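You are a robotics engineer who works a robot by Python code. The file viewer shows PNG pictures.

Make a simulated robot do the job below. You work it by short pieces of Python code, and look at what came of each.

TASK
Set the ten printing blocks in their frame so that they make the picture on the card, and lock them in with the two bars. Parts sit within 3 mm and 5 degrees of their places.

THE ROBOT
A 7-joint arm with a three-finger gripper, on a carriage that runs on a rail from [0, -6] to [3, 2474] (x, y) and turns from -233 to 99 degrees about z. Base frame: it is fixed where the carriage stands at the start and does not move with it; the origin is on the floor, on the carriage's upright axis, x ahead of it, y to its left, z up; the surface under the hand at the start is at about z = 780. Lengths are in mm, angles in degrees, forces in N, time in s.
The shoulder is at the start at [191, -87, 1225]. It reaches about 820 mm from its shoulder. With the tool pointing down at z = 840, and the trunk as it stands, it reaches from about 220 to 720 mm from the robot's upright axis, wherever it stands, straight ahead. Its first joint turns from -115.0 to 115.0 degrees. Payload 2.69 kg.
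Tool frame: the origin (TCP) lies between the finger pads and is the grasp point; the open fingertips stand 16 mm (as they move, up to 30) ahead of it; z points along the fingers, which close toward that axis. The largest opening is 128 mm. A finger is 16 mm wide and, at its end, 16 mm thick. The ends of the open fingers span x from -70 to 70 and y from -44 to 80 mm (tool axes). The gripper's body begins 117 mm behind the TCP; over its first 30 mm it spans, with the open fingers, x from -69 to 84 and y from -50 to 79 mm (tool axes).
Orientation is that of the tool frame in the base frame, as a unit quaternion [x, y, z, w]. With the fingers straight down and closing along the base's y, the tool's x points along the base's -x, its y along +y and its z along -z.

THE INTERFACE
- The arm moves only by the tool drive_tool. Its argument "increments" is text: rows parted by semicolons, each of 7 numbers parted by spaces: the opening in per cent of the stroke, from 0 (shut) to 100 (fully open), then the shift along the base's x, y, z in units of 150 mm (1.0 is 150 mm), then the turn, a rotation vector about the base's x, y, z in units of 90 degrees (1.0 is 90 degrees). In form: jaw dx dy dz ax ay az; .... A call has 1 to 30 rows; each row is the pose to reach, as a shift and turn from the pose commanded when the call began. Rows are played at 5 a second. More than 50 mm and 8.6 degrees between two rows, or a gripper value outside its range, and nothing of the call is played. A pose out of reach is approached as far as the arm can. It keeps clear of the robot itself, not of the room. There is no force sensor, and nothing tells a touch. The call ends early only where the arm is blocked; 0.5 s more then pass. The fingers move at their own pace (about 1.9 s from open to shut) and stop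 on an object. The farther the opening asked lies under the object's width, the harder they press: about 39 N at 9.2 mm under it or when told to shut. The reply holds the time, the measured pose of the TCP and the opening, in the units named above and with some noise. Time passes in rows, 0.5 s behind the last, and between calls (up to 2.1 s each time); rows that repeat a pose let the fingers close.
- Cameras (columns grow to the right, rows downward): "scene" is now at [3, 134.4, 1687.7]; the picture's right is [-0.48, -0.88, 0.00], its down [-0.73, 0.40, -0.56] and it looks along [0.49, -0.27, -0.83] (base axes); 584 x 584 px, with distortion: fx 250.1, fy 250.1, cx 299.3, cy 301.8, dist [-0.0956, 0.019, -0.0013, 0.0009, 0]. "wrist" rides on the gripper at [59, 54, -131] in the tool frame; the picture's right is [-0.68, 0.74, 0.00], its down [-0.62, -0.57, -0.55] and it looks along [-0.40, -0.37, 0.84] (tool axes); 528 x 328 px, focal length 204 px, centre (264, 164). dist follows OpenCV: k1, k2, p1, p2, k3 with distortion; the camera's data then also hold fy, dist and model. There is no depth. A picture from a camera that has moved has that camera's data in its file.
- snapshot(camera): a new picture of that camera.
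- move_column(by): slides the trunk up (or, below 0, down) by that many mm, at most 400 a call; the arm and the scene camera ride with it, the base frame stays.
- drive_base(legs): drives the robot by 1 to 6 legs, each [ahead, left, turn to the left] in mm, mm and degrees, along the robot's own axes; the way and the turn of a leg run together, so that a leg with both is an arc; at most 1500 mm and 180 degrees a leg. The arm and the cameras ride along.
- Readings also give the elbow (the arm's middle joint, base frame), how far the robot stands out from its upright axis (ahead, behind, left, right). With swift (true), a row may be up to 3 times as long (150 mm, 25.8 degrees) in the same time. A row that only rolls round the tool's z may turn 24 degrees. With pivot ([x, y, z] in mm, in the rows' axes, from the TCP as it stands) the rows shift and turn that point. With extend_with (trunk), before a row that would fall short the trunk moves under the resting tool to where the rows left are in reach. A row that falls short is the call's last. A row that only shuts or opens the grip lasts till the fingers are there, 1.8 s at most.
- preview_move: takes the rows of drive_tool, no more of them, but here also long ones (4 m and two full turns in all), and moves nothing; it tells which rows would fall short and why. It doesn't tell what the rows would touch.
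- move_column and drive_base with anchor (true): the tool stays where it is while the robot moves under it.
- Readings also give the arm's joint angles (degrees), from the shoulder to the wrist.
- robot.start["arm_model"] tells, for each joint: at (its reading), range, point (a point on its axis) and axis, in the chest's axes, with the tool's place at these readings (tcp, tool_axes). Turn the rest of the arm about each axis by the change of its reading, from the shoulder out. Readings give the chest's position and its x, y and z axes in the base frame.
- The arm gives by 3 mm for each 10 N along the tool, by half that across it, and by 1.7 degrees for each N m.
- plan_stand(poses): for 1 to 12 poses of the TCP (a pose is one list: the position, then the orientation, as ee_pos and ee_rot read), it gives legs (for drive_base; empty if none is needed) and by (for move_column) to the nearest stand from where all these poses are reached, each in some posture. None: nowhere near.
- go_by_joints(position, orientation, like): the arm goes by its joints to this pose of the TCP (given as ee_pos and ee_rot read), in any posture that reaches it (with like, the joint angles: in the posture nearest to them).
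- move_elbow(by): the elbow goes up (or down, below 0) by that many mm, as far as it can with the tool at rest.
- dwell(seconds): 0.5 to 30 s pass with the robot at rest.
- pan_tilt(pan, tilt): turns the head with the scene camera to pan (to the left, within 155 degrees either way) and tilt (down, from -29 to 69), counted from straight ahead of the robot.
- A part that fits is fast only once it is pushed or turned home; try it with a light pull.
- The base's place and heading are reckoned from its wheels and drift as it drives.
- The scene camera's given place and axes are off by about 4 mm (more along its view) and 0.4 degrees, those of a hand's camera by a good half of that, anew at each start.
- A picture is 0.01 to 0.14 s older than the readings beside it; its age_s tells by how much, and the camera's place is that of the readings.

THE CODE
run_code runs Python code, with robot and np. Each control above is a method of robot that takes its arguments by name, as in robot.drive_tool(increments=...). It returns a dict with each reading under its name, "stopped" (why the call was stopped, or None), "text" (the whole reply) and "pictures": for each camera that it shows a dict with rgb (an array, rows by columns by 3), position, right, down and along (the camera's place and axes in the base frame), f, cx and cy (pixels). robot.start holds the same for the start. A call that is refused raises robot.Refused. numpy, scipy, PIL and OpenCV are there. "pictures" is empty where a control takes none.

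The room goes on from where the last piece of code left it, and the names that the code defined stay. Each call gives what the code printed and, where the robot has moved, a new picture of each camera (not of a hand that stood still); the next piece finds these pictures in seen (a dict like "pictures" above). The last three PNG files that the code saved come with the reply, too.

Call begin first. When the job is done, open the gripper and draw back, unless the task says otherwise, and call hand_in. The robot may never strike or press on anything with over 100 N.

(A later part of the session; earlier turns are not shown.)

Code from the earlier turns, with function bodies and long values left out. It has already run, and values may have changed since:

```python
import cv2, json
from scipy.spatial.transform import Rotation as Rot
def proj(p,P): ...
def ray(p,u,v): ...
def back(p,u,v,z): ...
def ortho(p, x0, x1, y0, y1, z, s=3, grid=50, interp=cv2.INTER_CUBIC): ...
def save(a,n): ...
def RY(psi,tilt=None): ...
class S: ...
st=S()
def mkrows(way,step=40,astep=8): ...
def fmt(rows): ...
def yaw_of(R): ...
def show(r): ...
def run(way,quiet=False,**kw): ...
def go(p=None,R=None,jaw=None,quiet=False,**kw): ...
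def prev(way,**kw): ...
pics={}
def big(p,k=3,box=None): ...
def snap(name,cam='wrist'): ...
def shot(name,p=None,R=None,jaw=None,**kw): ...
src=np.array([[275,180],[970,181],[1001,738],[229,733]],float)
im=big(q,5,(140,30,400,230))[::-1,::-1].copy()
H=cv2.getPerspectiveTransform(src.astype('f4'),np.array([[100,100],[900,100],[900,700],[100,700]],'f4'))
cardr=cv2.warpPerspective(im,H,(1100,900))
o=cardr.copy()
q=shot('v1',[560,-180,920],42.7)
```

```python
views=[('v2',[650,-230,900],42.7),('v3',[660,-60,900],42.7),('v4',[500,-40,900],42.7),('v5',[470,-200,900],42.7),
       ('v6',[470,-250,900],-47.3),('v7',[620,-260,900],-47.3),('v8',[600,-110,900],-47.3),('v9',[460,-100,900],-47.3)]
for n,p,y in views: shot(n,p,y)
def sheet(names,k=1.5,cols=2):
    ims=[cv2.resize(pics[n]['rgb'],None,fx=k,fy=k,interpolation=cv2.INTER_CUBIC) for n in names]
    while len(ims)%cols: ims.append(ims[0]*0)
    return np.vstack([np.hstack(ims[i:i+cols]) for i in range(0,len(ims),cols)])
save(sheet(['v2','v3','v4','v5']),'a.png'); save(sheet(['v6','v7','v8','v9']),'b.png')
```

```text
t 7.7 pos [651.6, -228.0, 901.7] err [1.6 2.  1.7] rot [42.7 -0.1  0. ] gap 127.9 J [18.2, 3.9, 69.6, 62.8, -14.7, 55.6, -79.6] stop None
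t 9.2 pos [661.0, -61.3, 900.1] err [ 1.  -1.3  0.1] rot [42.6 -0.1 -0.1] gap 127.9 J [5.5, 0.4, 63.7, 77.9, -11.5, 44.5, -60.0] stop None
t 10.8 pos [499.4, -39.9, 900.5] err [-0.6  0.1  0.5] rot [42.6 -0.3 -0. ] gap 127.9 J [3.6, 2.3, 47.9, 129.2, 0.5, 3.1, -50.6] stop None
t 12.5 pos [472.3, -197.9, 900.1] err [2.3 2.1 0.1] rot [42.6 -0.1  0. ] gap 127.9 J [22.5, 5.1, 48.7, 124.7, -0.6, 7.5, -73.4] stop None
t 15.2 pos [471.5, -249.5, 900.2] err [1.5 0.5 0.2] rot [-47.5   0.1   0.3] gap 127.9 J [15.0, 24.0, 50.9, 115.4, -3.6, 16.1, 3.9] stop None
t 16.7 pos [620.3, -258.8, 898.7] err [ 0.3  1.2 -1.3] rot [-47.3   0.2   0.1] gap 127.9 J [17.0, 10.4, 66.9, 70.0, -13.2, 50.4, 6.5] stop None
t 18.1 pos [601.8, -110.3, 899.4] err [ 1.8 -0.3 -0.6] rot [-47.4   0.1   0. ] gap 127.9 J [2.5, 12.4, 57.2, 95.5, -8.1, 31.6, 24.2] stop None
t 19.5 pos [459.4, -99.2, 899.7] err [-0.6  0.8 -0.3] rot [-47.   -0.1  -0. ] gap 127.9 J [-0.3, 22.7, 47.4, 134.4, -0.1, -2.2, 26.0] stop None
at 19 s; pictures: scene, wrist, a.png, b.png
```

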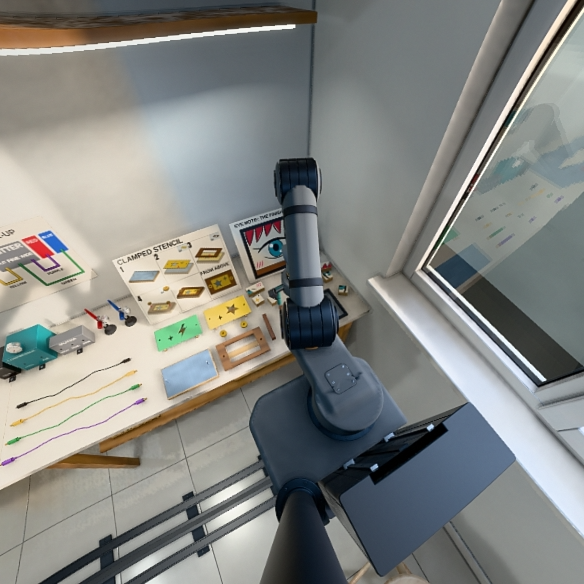

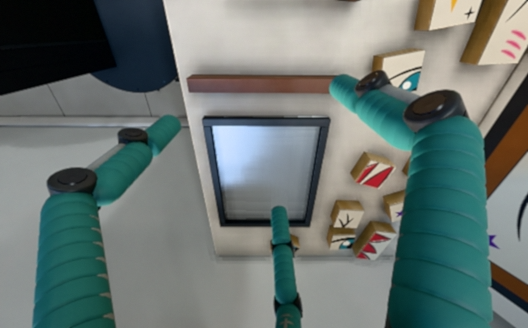

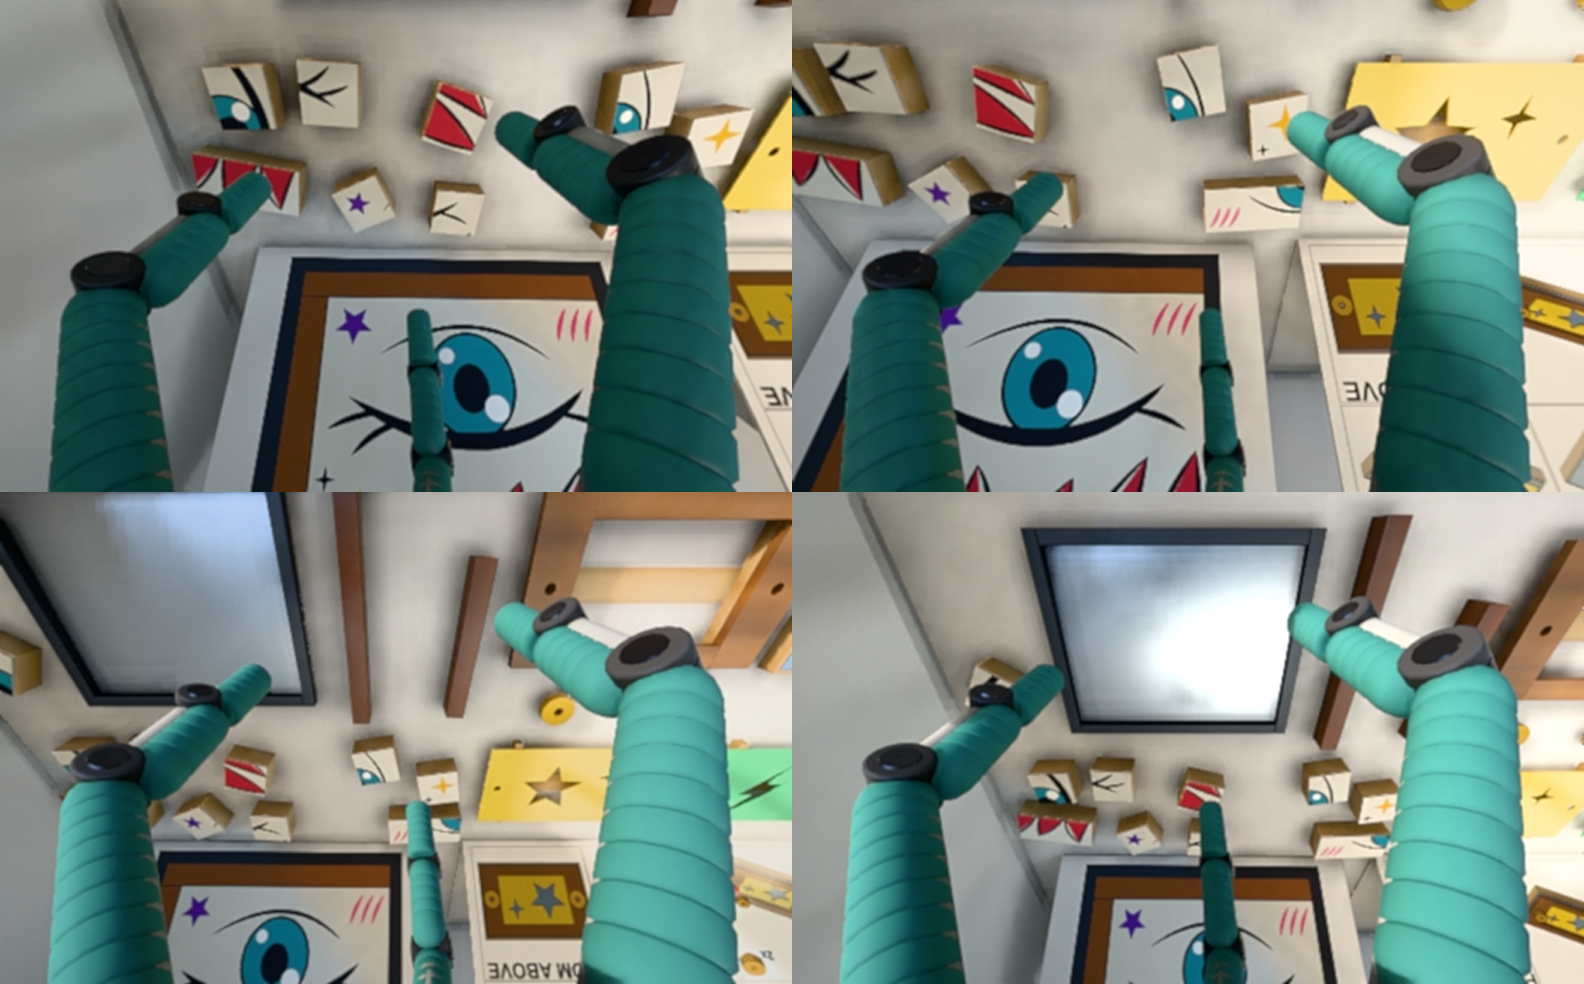

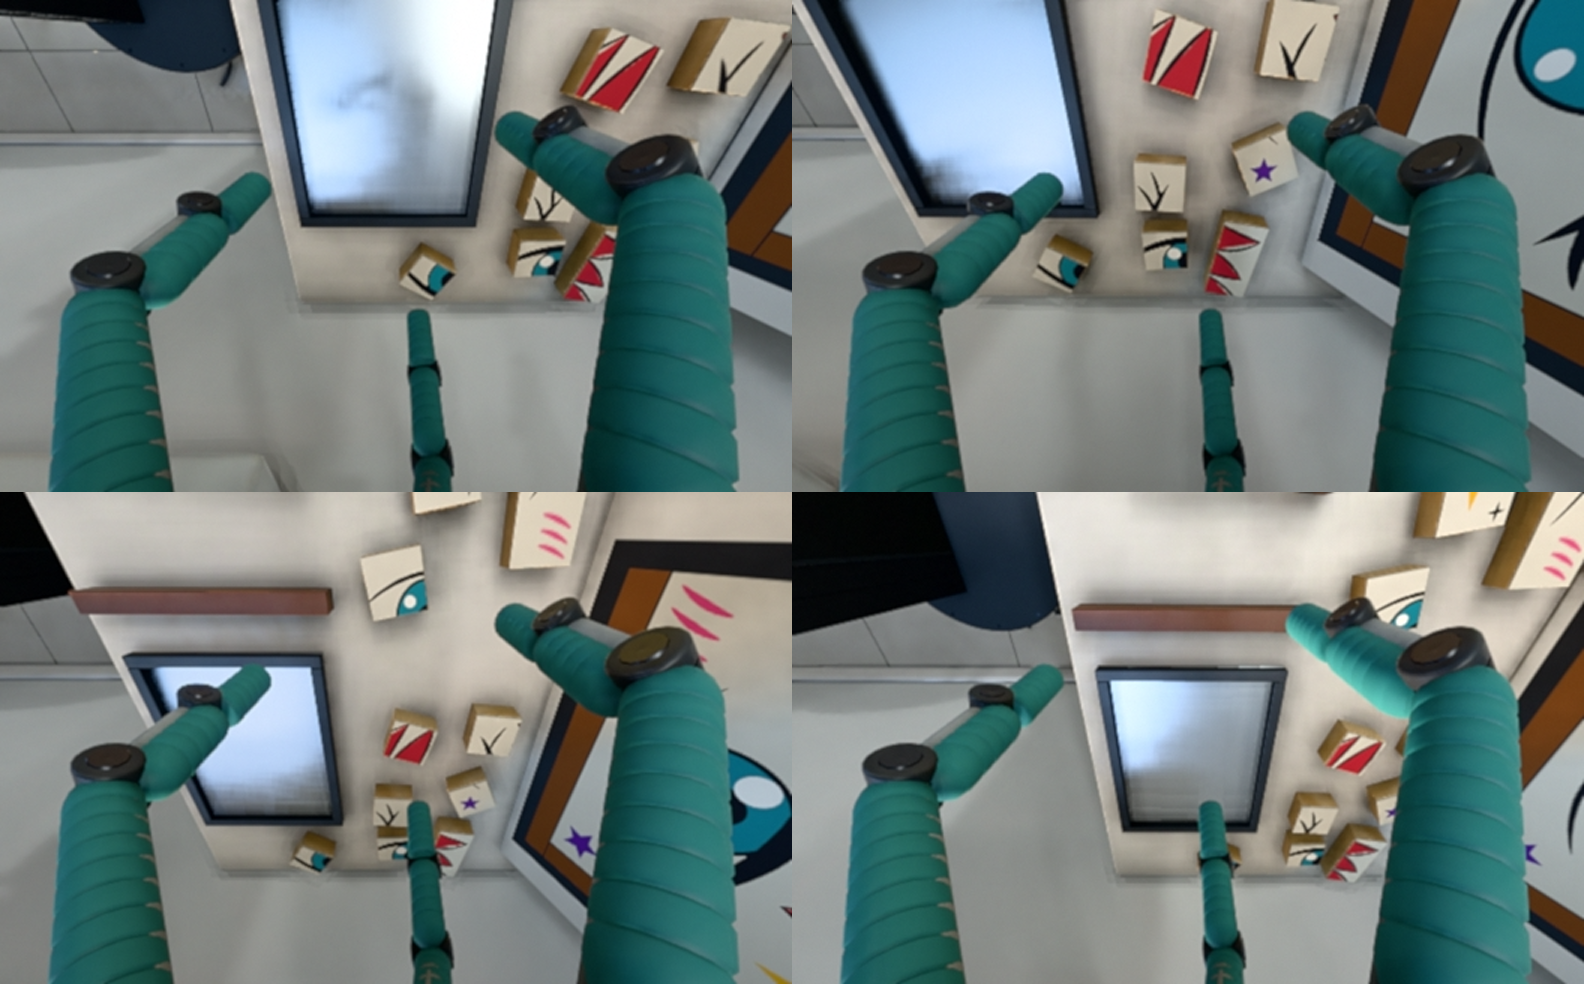

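```python
def shot(name,p=None,R=None,jaw=None,hold=3,**kw):
    r=go(p,R,jaw,hold=hold,quiet=True,**kw); show(r)
    return snap(name)
views=[('v10',[480,-160,900],-137.3),('v11',[590,-220,900],-137.3),('v12',[580,-40,900],-137.3)]
for n,p,y in views: shot(n,p,y)
go([540,-150,920],-47.3); go([540,-150,920],42.7)
views=[('v13',[600,-200,900],132.7),('v14',[470,-190,900],132.7),('v15',[480,-10,900],132.7),('v16',[630,0,900],132.7)]
for n,p,y in views: shot(n,p,y)
save(sheet(['v10','v11','v12']),'a.png'); save(sheet(['v13','v14','v15','v16']),'b.png')
```

```text
t 22.5 pos [479.4, -159.9, 899.1] err [-0.6  0.1 -0.9] rot [-137.5    0.     0.4] gap 127.9 J [-8.1, 42.8, 49.4, 119.1, -2.3, 13.4, 98.3] stop None
t 24.1 pos [591.6, -221.1, 898.3] err [ 1.6 -1.1 -1.7] rot [-1.374e+02  1.000e-01  1.000e-01] gap 127.9 J [2.5, 27.3, 60.9, 84.1, -10.4, 40.8, 97.0] stop None
t 26.0 pos [580.6, -40.0, 901.5] err [0.6 0.  1.5] rot [-1.374e+02  0.000e+00  1.000e-01] gap 127.9 J [-17.2, 30.3, 54.4, 101.5, -6.9, 27.9, 117.0] stop None
t 28.7 pos [540.1, -149.6, 920.8] err [0.1 0.4 0.8] rot [-47.   -0.2   0.3] gap 127.9 J [4.9, 18.0, 48.0, 111.4, -5.3, 23.8, 17.3] stop None
t 31.4 pos [539.9, -150.0, 920.2] err [-0.1  0.   0.2] rot [43.2  0.1 -0.3] gap 127.9 J [17.4, -0.3, 47.6, 112.9, -6.2, 22.7, -65.5] stop None
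t 34.4 pos [600.5, -199.6, 899.9] err [ 0.5  0.4 -0.1] rot [ 1.328e+02  0.000e+00 -1.000e-01] gap 127.9 J [30.1, -13.5, 59.6, 87.2, -9.8, 38.5, -159.5] stop None
t 36.1 pos [472.3, -188.4, 900.8] err [2.3 1.6 0.8] rot [132.8   0.   -0. ] gap 127.9 J [36.9, -18.7, 47.6, 125.0, -1.8, 8.5, -153.5] stop None
t 38.0 pos [480.6, -7.5, 901.4] err [0.6 2.5 1.4] rot [ 1.327e+02 -0.000e+00  1.000e-01] gap 127.9 J [18.0, -26.3, 45.6, 132.2, 2.3, 2.5, -128.1] stop None
t 39.5 pos [630.9, -1.0, 901.5] err [ 0.9 -1.   1.5] rot [1.327e+02 1.000e-01 0.000e+00] gap 127.9 J [12.2, -16.7, 58.3, 88.7, -9.8, 38.4, -138.3] stop None
at 39 s; pictures: scene, wrist, a.png, b.png
```

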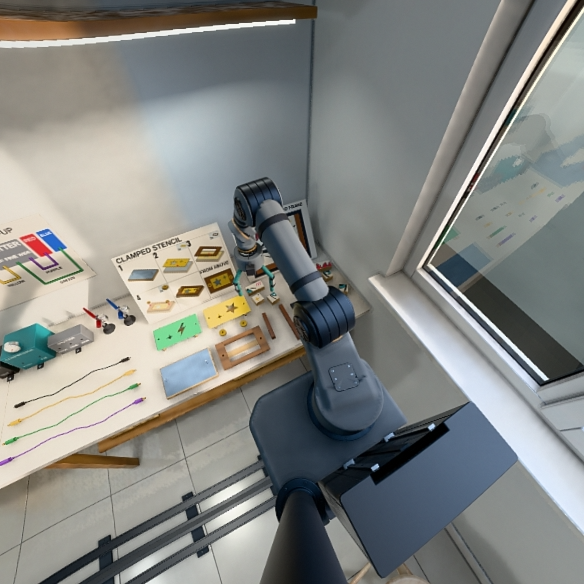

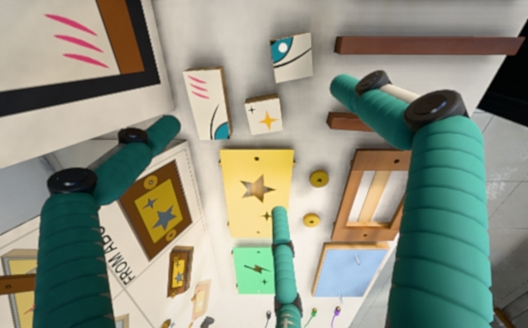

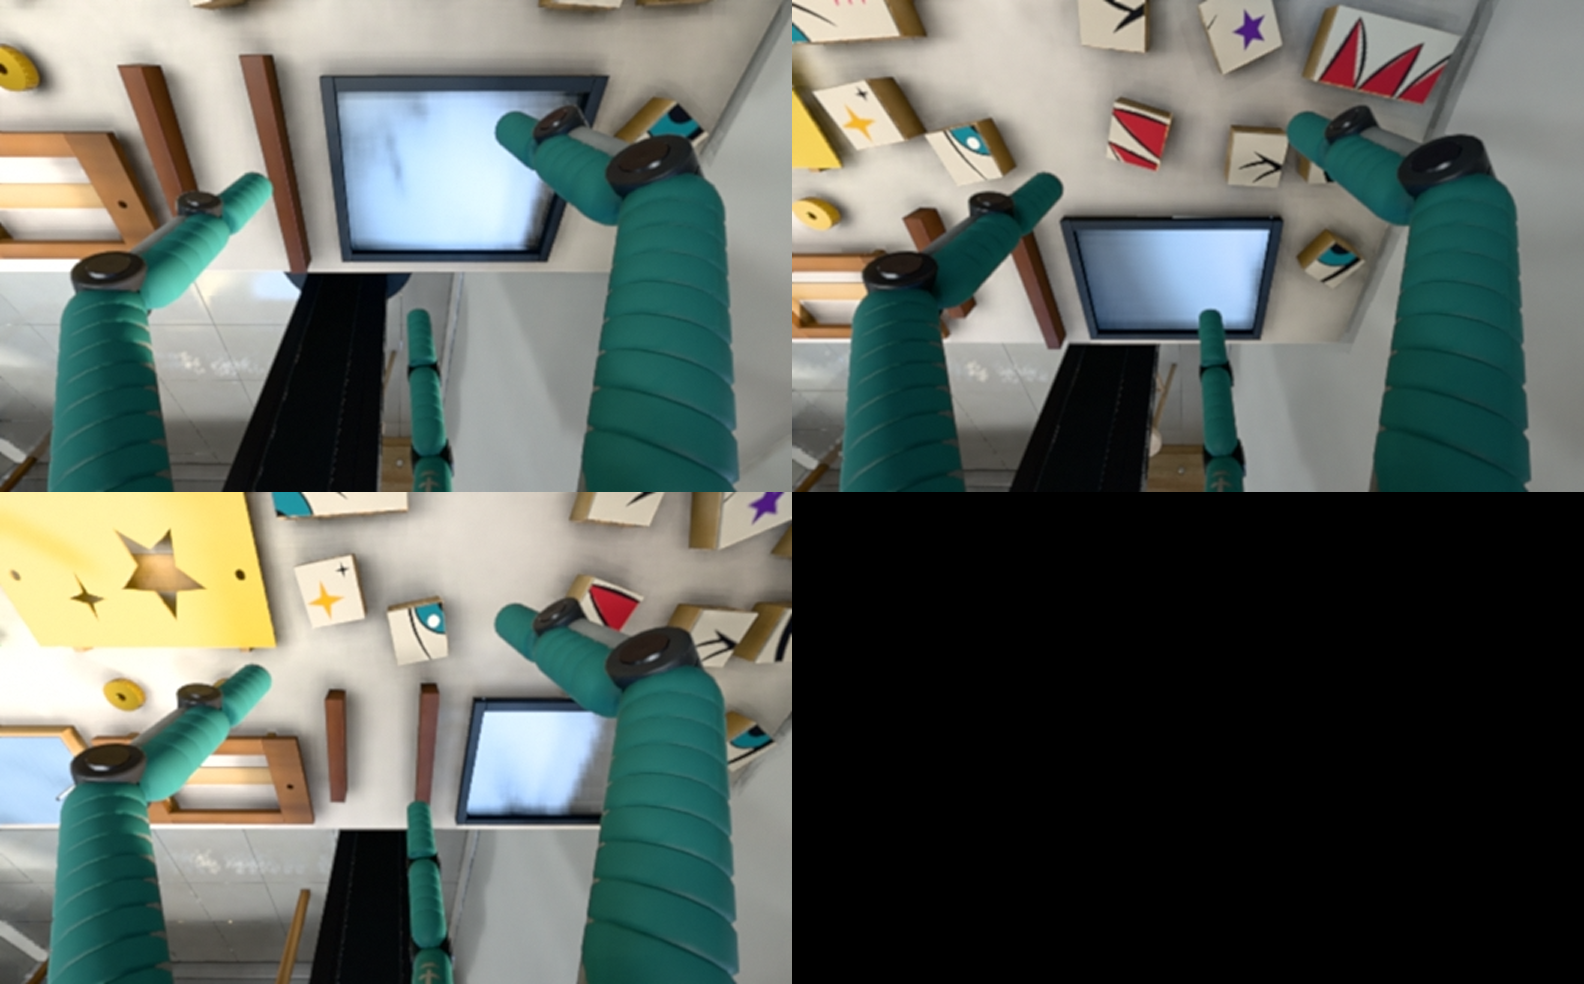

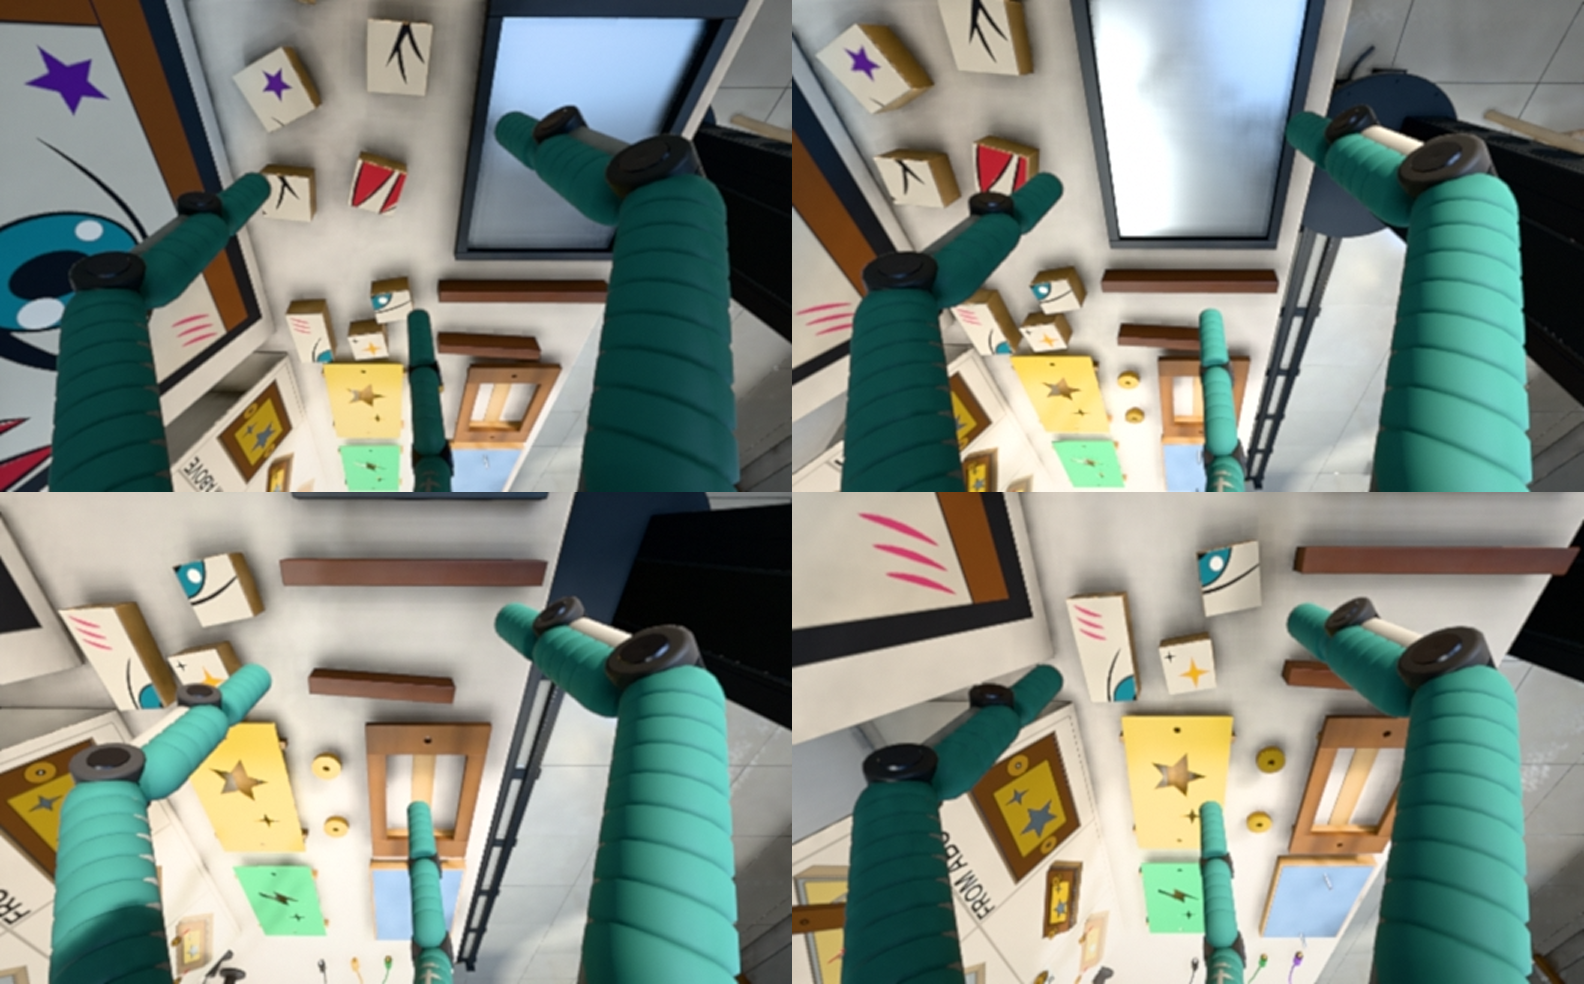

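```python
from scipy.optimize import least_squares
V=['v%d'%i for i in range(1,17)]+['w1']
def tri(obs):
    A=np.zeros((3,3));b=np.zeros(3)
    for p,(u,v) in obs:
        d=ray(p,u,v); M=np.eye(3)-np.outer(d,d); A+=M; b+=M@p['position']
    return np.linalg.solve(A,b)
obs=[]
for n in V:
    p=pics[n]; uv,z=proj(p,[680,-255,803])
    u,v=np.round(uv).astype(int)
    if not(12<u<516 and 12<v<316): continue
    c=p['rgb'][v-12:v+13,u-12:u+13].astype(float)
    w=np.clip((c[...,2]-c[...,1])-15,0,None)*(c[...,0]>c[...,1])
    if w.sum()<300: continue
    yy,xx=np.mgrid[-12:13,-12:13]
    o=(u+(w*xx).sum()/w.sum(),v+(w*yy).sum()/w.sum()); obs.append((p,o)); print(n,np.round(o,1),w.sum())
P=tri(obs); print(P)
for p,o in obs: print(np.round(proj(p,P)[0]-o,2))
```

```text
v1 [211.5 183. ] 1431.0
v2 [238.  135.4] 3537.0
v3 [ 97.1 128.9] 4149.0
v4 [128.2 220.2] 810.0
v5 [227.8 231.3] 726.0
v7 [314.  113.9] 4570.0
v8 [312.8 207.3] 1153.0
v9 [399.7 213.3] 381.0
v11 [305.   19.1] 11994.0
v13 [183.5  55.5] 8769.0
v14 [46.5 41.3] 11271.0
w1 [224.3 181.6] 459.0
[ 677.03408562 -258.12631937  804.96402712]
[ 0.7  -0.73]
[0.53 1.  ]
[1.38 0.09]
[ 0.18 -0.58]
[0.8  0.79]
[0.76 0.73]
[-0.02  0.43]
[0.56 0.78]
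[2.51 0.93]
[ 1.83 -0.44]
[ 1.22 -1.54]
[0.74 0.39]
at 39 s; pictures: none, as the robot has not moved
```

```python
save(np.vstack([ortho(pics[n],560,730,-400,50,805,3) for n in['v2','v3']]),'a.png')
save(np.vstack([ortho(pics[n],450,730,-420,-130,805,3) for n in['v7']]),'b.png')
save(np.vstack([ortho(pics[n],350,570,-400,50,805,3) for n in['v5','v4']]),'c.png')
```

```text
at 39 s; pictures: a.png, b.png, c.png
```

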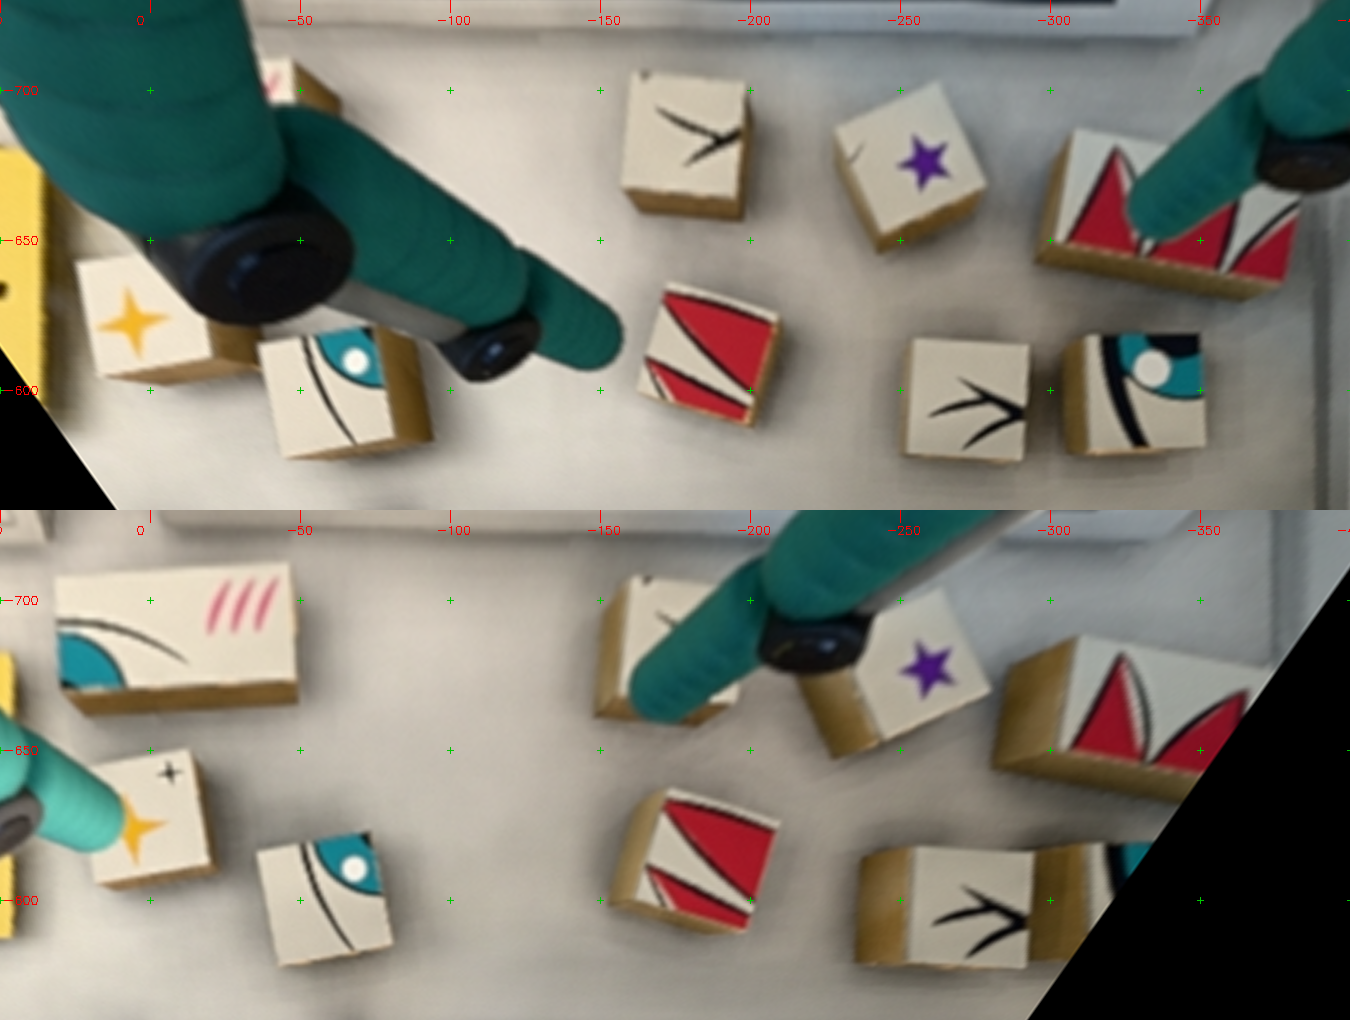

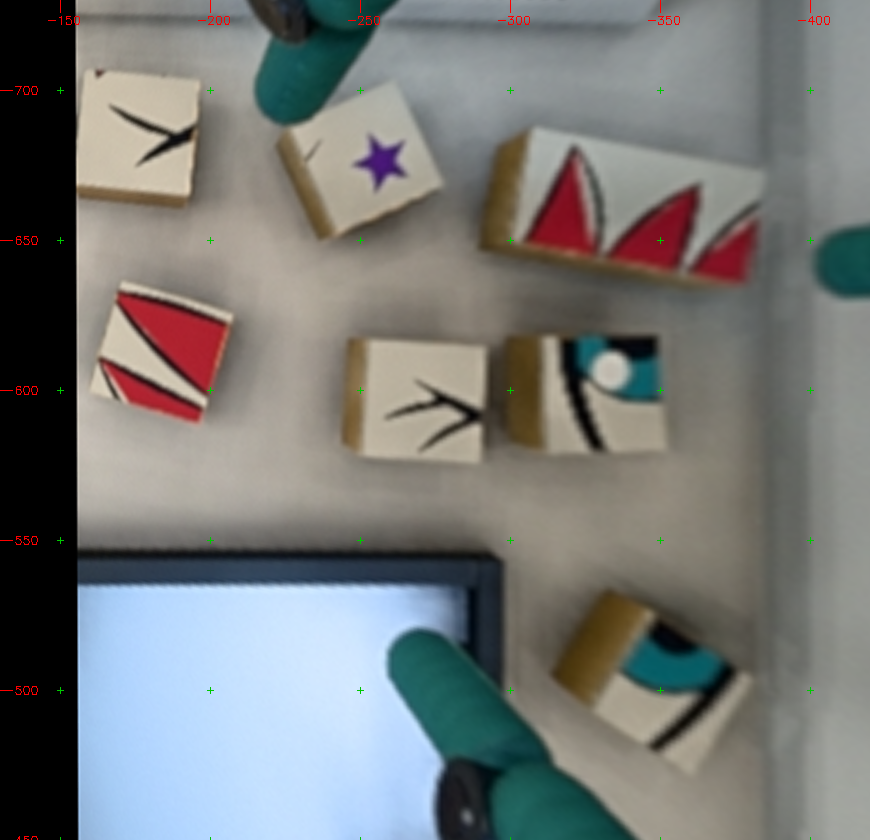

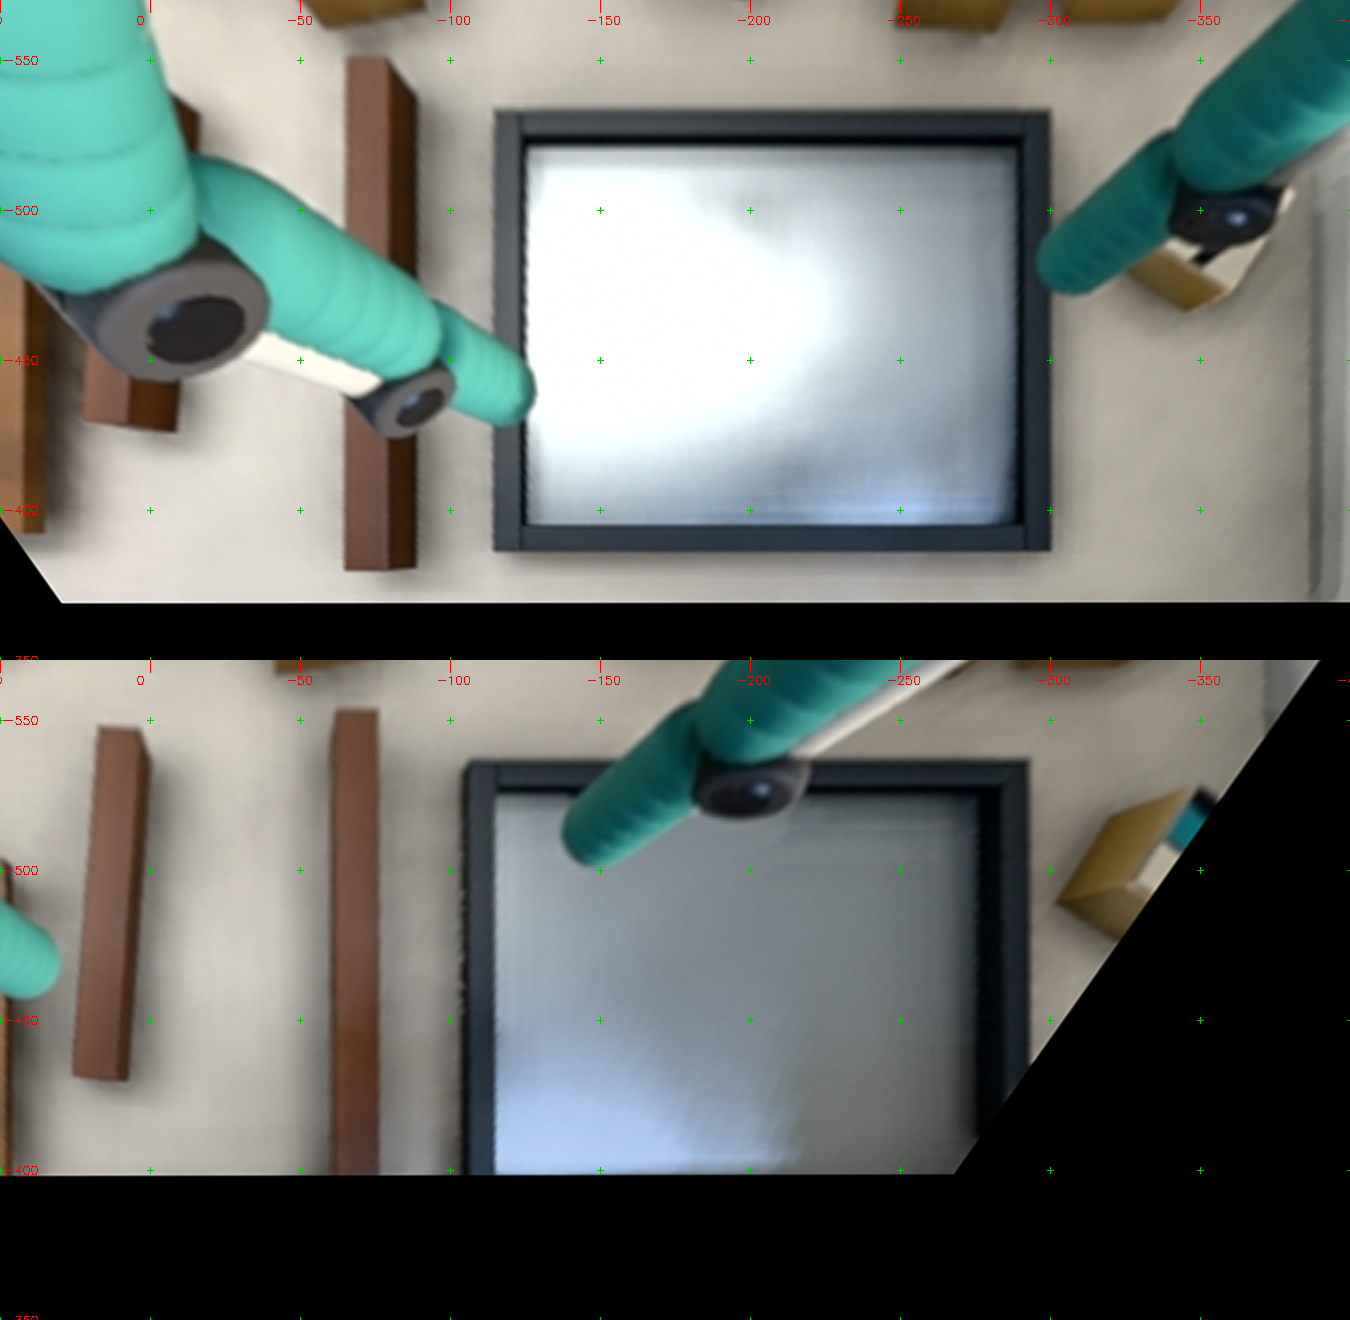

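```python
stack=np.stack([pics[n]['rgb'] for n in V]).astype(float)
med=np.median(stack,0)
teal=(med[...,1]-med[...,0]>18)
dark=(np.percentile(stack.max(-1),75,axis=0)<95)
m=(teal|dark).astype('u1')
m=cv2.morphologyEx(m,cv2.MORPH_CLOSE,np.ones((7,7),'u1'))
cv2.fillPoly(m,[np.array([[375,80],[420,94],[420,110],[375,100]])],1)
cv2.fillPoly(m,[np.array([[85,170],[120,140],[125,150],[95,175]])],1)
FM=cv2.dilate(m,np.ones((5,5),'u1'))
o=med.astype('u1').copy(); o[FM>0,0]=255; save(cv2.resize(o,None,fx=2,fy=2),'a.png')
# blocks: x,y,angle of the picture's 'up' relative to +x (deg, ccw), cells
B={'lashL':[685,-178,-4,1],'star':[677,-254,27,1],'hair2':[661,-343,170,2],'hair1':[612,-186,-105,1],
   'lashR':[597,-273,178,1],'eyeL':[599,-331,92,1],'eyeR':[501,-353,-130,1],'eyeB':[601,-59,-79,1],'spark':[628,0,100,1],'blush':[691,-9,183,2]}
CAM=np.zeros(6)
def cor(p,c=None):
    c=CAM if c is None else c
    M=np.stack([p['right'],p['down'],p['along']],1)
    U,_,Vt=np.linalg.svd(M); M=U@Vt
    M2=M@Rot.from_rotvec(np.radians(c[3:6])).as_matrix()
    q=dict(p); q['position']=p['position']+M@c[:3]; q['right'],q['down'],q['along']=M2.T
    if len(c)>6: q['f']=p['f']*(1+c[6]/100)
    return q
def patch(p,x,y,a,z,hw,hh,s=3,mask=None):
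    # picture up = direction a
    a=np.radians(a); up=np.array([np.cos(a),np.sin(a)]); rt=np.array([np.sin(a),-np.cos(a)])
    us=(np.arange(int(2*hw*s))+.5)/s-hw; vs=hh-(np.arange(int(2*hh*s))+.5)/s
    U,Vv=np.meshgrid(us,vs); XY=np.array([x,y])+U[...,None]*rt+Vv[...,None]*up
    uv,zz=proj(p,np.concatenate([XY,np.full(U.shape+(1,),z)],-1)); uv[zz<=0]=-100; uv=uv.astype('f4')
    o=cv2.remap(p['rgb'],uv[...,0],uv[...,1],cv2.INTER_CUBIC)
    mk=cv2.remap((1-(FM if mask is None else mask)).astype('u1'),uv[...,0],uv[...,1],cv2.INTER_NEAREST)
    return o,mk
rows=[]
for k,b in B.items():
    c=[]
    for n in V:
        o,mk=patch(pics[n],b[0],b[1],b[2],805,48,28,1.5)
        hw=int(20*b[3]*1.5)
        vis=mk[12:72,72-hw:72+hw].mean()
        if vis>.97: c.append((np.linalg.norm(pics[n]['position']-[b[0],b[1],805]),n,o))
    c.sort(key=lambda t:t[0]); print(k,[t[1] for t in c])
    ims=[t[2] for t in c[:8]]; ims+= [ims[0]*0]*(8-len(ims)); rows.append(np.hstack(ims))
save(np.vstack(rows),'b.png')
```

```text
lashL ['v7', 'v6', 'v1', 'v14', 'v4', 'w1']
star ['v7', 'v2', 'v14', 'v5', 'v4']
hair2 ['v11', 'v7', 'v5', 'w1', 'v9']
hair1 ['v11', 'v3', 'v6', 'v8', 'v9', 'v4', 'w1']
lashR ['v13', 'v7', 'v3', 'v5', 'v9', 'w1']
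eyeL ['v2', 'v7', 'v6', 'v5', 'v9']
eyeR ['v6', 'v1', 'v7', 'v11', 'w1', 'v8']
eyeB ['v12', 'v15', 'v11', 'v4', 'v14', 'v5']
spark ['v11', 'v13', 'v14']
blush ['v15', 'v13', 'v1', 'w1']
at 39 s; pictures: a.png, b.png
```

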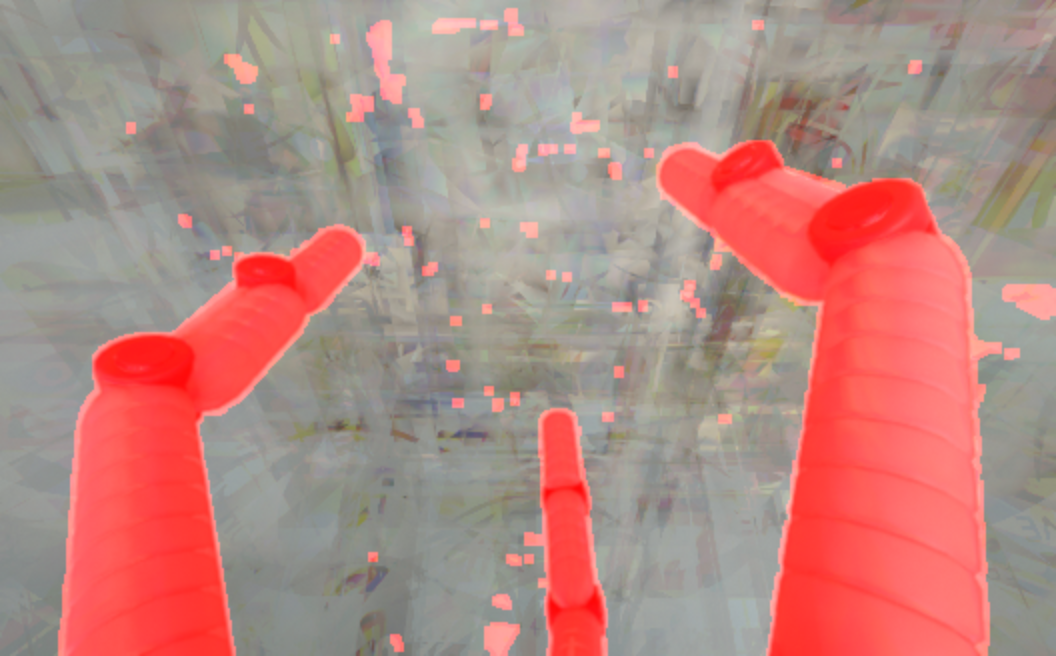

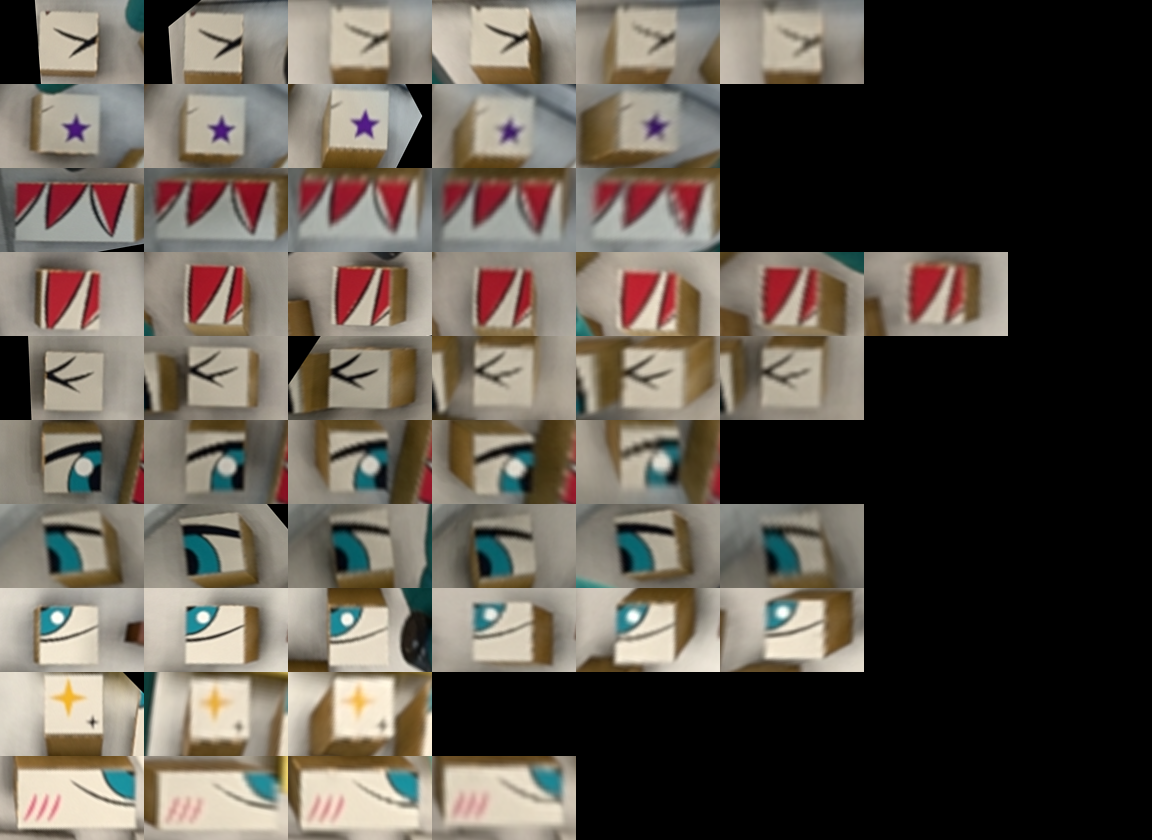

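```python
nl,lab,stt,_=cv2.connectedComponentsWithStats(m)
FM=cv2.dilate(np.isin(lab,[i for i in range(1,nl) if stt[i,4]>1000]).astype('u1'),np.ones((5,5),'u1'))
B['eyeR'][2]=-126
REF={'lashL':'v7','star':'v7','hair2':'v11','hair1':'v11','lashR':'v13','eyeL':'v2','eyeR':'v1','eyeB':'v12','spark':'v12','blush':'v16'}
def axes2(a):
    a=np.radians(a); return np.array([np.cos(a),np.sin(a)]),np.array([np.sin(a),-np.cos(a)])
def match(T,p,x,y,a,z,hw,hh,rng=6,s=3,mask=None):
    o,mk=patch(p,x,y,a,z,hw+rng,hh+rng,s,mask)
    if mk[(rng-1)*s:-(rng-1)*s,(rng-1)*s:-(rng-1)*s].mean()<.97: return None
    r=cv2.matchTemplate(o,T,cv2.TM_CCOEFF_NORMED)
    _,mx,_,(c,rr)=cv2.minMaxLoc(r)
    if not(0<c<r.shape[1]-1 and 0<rr<r.shape[0]-1): return None
    dc=.5*(r[rr,c-1]-r[rr,c+1])/(r[rr,c-1]-2*r[rr,c]+r[rr,c+1]); dr=.5*(r[rr-1,c]-r[rr+1,c])/(r[rr-1,c]-2*r[rr,c]+r[rr+1,c])
    up,rt=axes2(a); return np.array([x,y])+rt*((c+dc)/s-rng)-up*((rr+dr)/s-rng),mx
ZT=805.
for it in range(2):
    OBS=[]
    for k,b in B.items():
        hw,hh=20*b[3]-3,17
        T,_=patch(cor(pics[REF[k]]),b[0],b[1],b[2],ZT,hw,hh)
        for n in V:
            pc=cor(pics[n]); r=match(T,pc,b[0],b[1],b[2],ZT,hw,hh)
            if r and r[1]>.75: OBS.append((k,n,proj(pc,[*r[0],ZT])[0],r[1]))
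    keys=list(B)
    def res(x):
        c=x[:7]; z=x[7]; xy=x[8:28].reshape(-1,2); dv=x[28:].reshape(-1,6); out=[]
        pc={n:cor(pics[n],c+np.r_[dv[i],0]) for i,n in enumerate(V)}
        for k,n,uv,_ in OBS: out+=list((proj(pc[n],[*xy[keys.index(k)],z])[0]-uv)/.25)
        return np.r_[out,c[:3]/2.5,c[3:6]/.3,c[6]/.3,(dv/[.4,.4,.4,.08,.08,.08]).ravel()]
    x0=np.r_[np.zeros(7),ZT,np.array([B[k][:2] for k in keys]).ravel(),np.zeros(6*len(V))]
    sol=least_squares(res,x0,loss='soft_l1'); x=sol.x
    CAM=x[:7]; ZT=x[7]
    sd=np.sqrt(np.diag(np.linalg.inv(sol.jac.T@sol.jac)))
    print(len(OBS),'cam',np.round(CAM,2),'z',ZT,'sd',np.round(sd[:10],2),'rms px',np.std(res(x)[:2*len(OBS)])*.25)
    print(np.round(x[28:].reshape(-1,6).std(0),3))
    for i,k in enumerate(keys): B[k][:2]=x[8+2*i:10+2*i]
print(B)
```

```text
76 cam [ 1.46 -0.2  -0.18 -0.06 -0.05  0.21  0.08] z 804.5051034766601 sd [0.3  1.44 2.12 0.08 0.07 0.08 0.21 2.57 0.32 0.3 ] rms px 0.09705846803257685
[0.342 0.333 0.357 0.056 0.064 0.027]
77 cam [ 1.43 -0.28 -0.24 -0.07 -0.04  0.21  0.12] z 804.3884867788071 sd [0.3  1.44 2.12 0.08 0.07 0.09 0.22 2.58 0.33 0.3 ] rms px 0.10090809780988924
[0.367 0.319 0.364 0.057 0.062 0.025]
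{'lashL': [np.float64(686.3805387330754), np.float64(-178.96851145838397), -4, 1], 'star': [np.float64(678.3025364675702), np.float64(-254.52176750146816), 27, 1], 'hair2': [np.float64(660.6536225192897), np.float64(-345.0953269037786), 170, 2], 'hair1': [np.float64(612.8928593824876), np.float64(-188.32572988873434), -105, 1], 'lashR': [np.float64(595.4661095697495), np.float64(-272.9749042943106), 178, 1], 'eyeL': [np.float64(600.6253796779496), np.float64(-331.3417574558202), 92, 1], 'eyeR': [np.float64(497.97381471635646), np.float64(-350.8640098369692), -126, 1], 'eyeB': [np.float64(600.1691956384475), np.float64(-59.9027037440644), -79, 1], 'spark': [np.float64(627.730955758922), np.float64(-0.8843531856049078), 100, 1], 'blush': [np.float64(688.3547072817533), np.float64(-8.976529152827943), 183, 2]}
at 39 s; pictures: none, as the robot has not moved
```

```python
from scipy.ndimage import map_coordinates, gaussian_filter1d
def lin(p):
    if 'lin' not in p: p['lin']=p['rgb'].astype(float)
    return p['lin']
def edge_obs(p,A,Bb,n=12,rng=3.,mask=None,sign=0,thr=12,t0=.1):
    # returns list of (t, pixel point, normal) of strongest colour edge near the projected 3D segment
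    out=[]; im=lin(p); mask=FM if mask is None else mask
    A=np.array(A,float);Bb=np.array(Bb,float)
    for t in np.linspace(t0,1-t0,n):
        P=A+(Bb-A)*t; uv,z=proj(p,np.array([P,P+(Bb-A)*.01]))
        if z[0]<50: continue
        d=uv[1]-uv[0]; d/=np.linalg.norm(d); nn=np.array([-d[1],d[0]])
        ss=np.arange(-rng-1,rng+1.01,.25); pts=uv[0]+ss[:,None]*nn
        if pts.min()<2 or pts[:,0].max()>im.shape[1]-3 or pts[:,1].max()>im.shape[0]-3: continue
        if mask[pts[:,1].round().astype(int),pts[:,0].round().astype(int)].any(): continue
        prof=0
        for o in(-1,0,1):
            q=pts+o*d; prof=prof+np.stack([map_coordinates(im[...,c],[q[:,1],q[:,0]],order=1) for c in range(3)],1)/3
        g=gaussian_filter1d(prof,2,axis=0,order=1)*4
        gm=np.linalg.norm(g,axis=1)
        if sign: gm=gm*(np.sign(g.sum(1))==sign)
        gm[:4]=0;gm[-4:]=0
        i=gm.argmax()
        if gm[i]<thr or gm[i-1]==0 or gm[i+1]==0: continue
        di=.5*(gm[i-1]-gm[i+1])/(gm[i-1]-2*gm[i]+gm[i+1])
        out.append((t,uv[0]+(ss[i]+di*.25)*nn,nn))
    return out
def rect(x,y,a,hh,hw,z):
    up,rt=axes2(a); c=np.array([x,y])
    return [np.r_[c+sh*hh*up+sw*hw*rt,z] for sh,sw in((1,-1),(1,1),(-1,1),(-1,-1))]
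def outside(p,A,Bb,c):
    d=(Bb-A)[:2]; n=np.array([-d[1],d[0]])
    if n@(A[:2]-c)<0: n=-n
    n/=np.linalg.norm(n); return n@(p['position'][:2]-A[:2])
def fit_edges(segf,x0,views,iters=(4,2.5,1.5),prior=None,**kw):
    x=np.array(x0,float)
    for rng in iters:
        O=[]
        for p in views:
            for key,(A,Bb) in segf(x,p,None).items():
                e=edge_obs(p,A,Bb,rng=rng,**kw)
                if e: O.append((p,key,np.array([a[0] for a in e]),np.array([a[1] for a in e]),np.array([a[2] for a in e])))
        def res(x):
            out=[]
            for p,key,t,uv,nn in O:
                A,Bb=segf(x,p,key); out.append(((proj(p,A+(Bb-A)*t[:,None])[0]-uv)*nn).sum(1))
            if prior is not None: out.append(prior(x))
            return np.concatenate(out)
        sol=least_squares(res,x,loss='cauchy',f_scale=.4); x=sol.x
    r=res(x); return x,len(r),np.median(abs(r))
PV=[cor(pics[n]) for n in V]
def frame_seg(x,p,key):
    cx,cy,a,oh,ow,ih,iw,zt,zb=x; S={}
    T=rect(cx,cy,a,oh,ow,zt);Bo=rect(cx,cy,a,oh,ow,zb);I=rect(cx,cy,a,ih,iw,zt)
    al={}
    for i in range(4):
        j=(i+1)%4; al['t',i]=(T[i],T[j]); al['b',i]=(Bo[i],Bo[j]); al['i',i]=(I[i],I[j])
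    if key: return al[key]
    for i in range(4):
        o=outside(p,*al['t',i],x[:2])
        if o>10: S['b',i]=al['b',i]; S['i',i]=al['i',i]
        elif o<0: S['t',i]=al['t',i]
    return S
FR,n_,e_=fit_edges(frame_seg,[463,-209,0,78,98,68,88,792,780],PV,thr=25); print('frame',np.round(FR,2),n_,e_)
def box_seg(x,p,key):
    cx,cy,a,hh,hw,zt,zb=x; S={}
    T=rect(cx,cy,a,hh,hw,zt);Bo=rect(cx,cy,a,hh,hw,zb); al={}
    for i in range(4):
        j=(i+1)%4; al['t',i]=(T[i],T[j]); al['b',i]=(Bo[i],Bo[j])
    if key: return al[key]
    for i in range(4):
        o=outside(p,*al['t',i],x[:2])
        if o>25: S['b',i]=al['b',i]
        elif o<0: S['t',i]=al['t',i]
    return S
BL,n_,e_=fit_edges(box_seg,[466,-70,0,86,7.5,800,780],PV,thr=25); print('long',np.round(BL,2),n_,e_)
BS,n_,e_=fit_edges(box_seg,[489,12,-4,60,7.5,800,780],PV,thr=25); print('short',np.round(BS,2),n_,e_)
def draw(p,polys,k=3,col=(0,255,0),im=None):
    o=big(p,k).copy() if im is None else im
    for P in polys:
        uv,_=proj(p,np.array(P)); cv2.polylines(o,[np.round(((uv+.5)*k-.5)*16).astype('i4')],True,col,1,cv2.LINE_AA,4)
    return o
def allp(): return [rect(*FR[:5],FR[7]),rect(*FR[:3],*FR[5:8])]+[rect(*b[:6]) for b in(BL,BS)]
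save(draw(PV[4],allp()),'a.png'); save(draw(PV[9],allp()),'b.png')
```

```text
frame [ 4.6396e+02 -2.0589e+02 -2.4000e-01  7.8090e+01  9.7990e+01  6.8630e+01
  8.9110e+01  7.9356e+02  7.8401e+02] 551 0.23862958201060183
long [ 4.6756e+02 -6.7620e+01 -2.3000e-01  8.7780e+01  7.9000e+00  8.0098e+02
  7.8202e+02] 381 0.23115976001473196
short [490.08  16.78  -4.47  59.63   7.71 801.12 781.38] 283 0.2571893955022783
at 39 s; pictures: a.png, b.png
```

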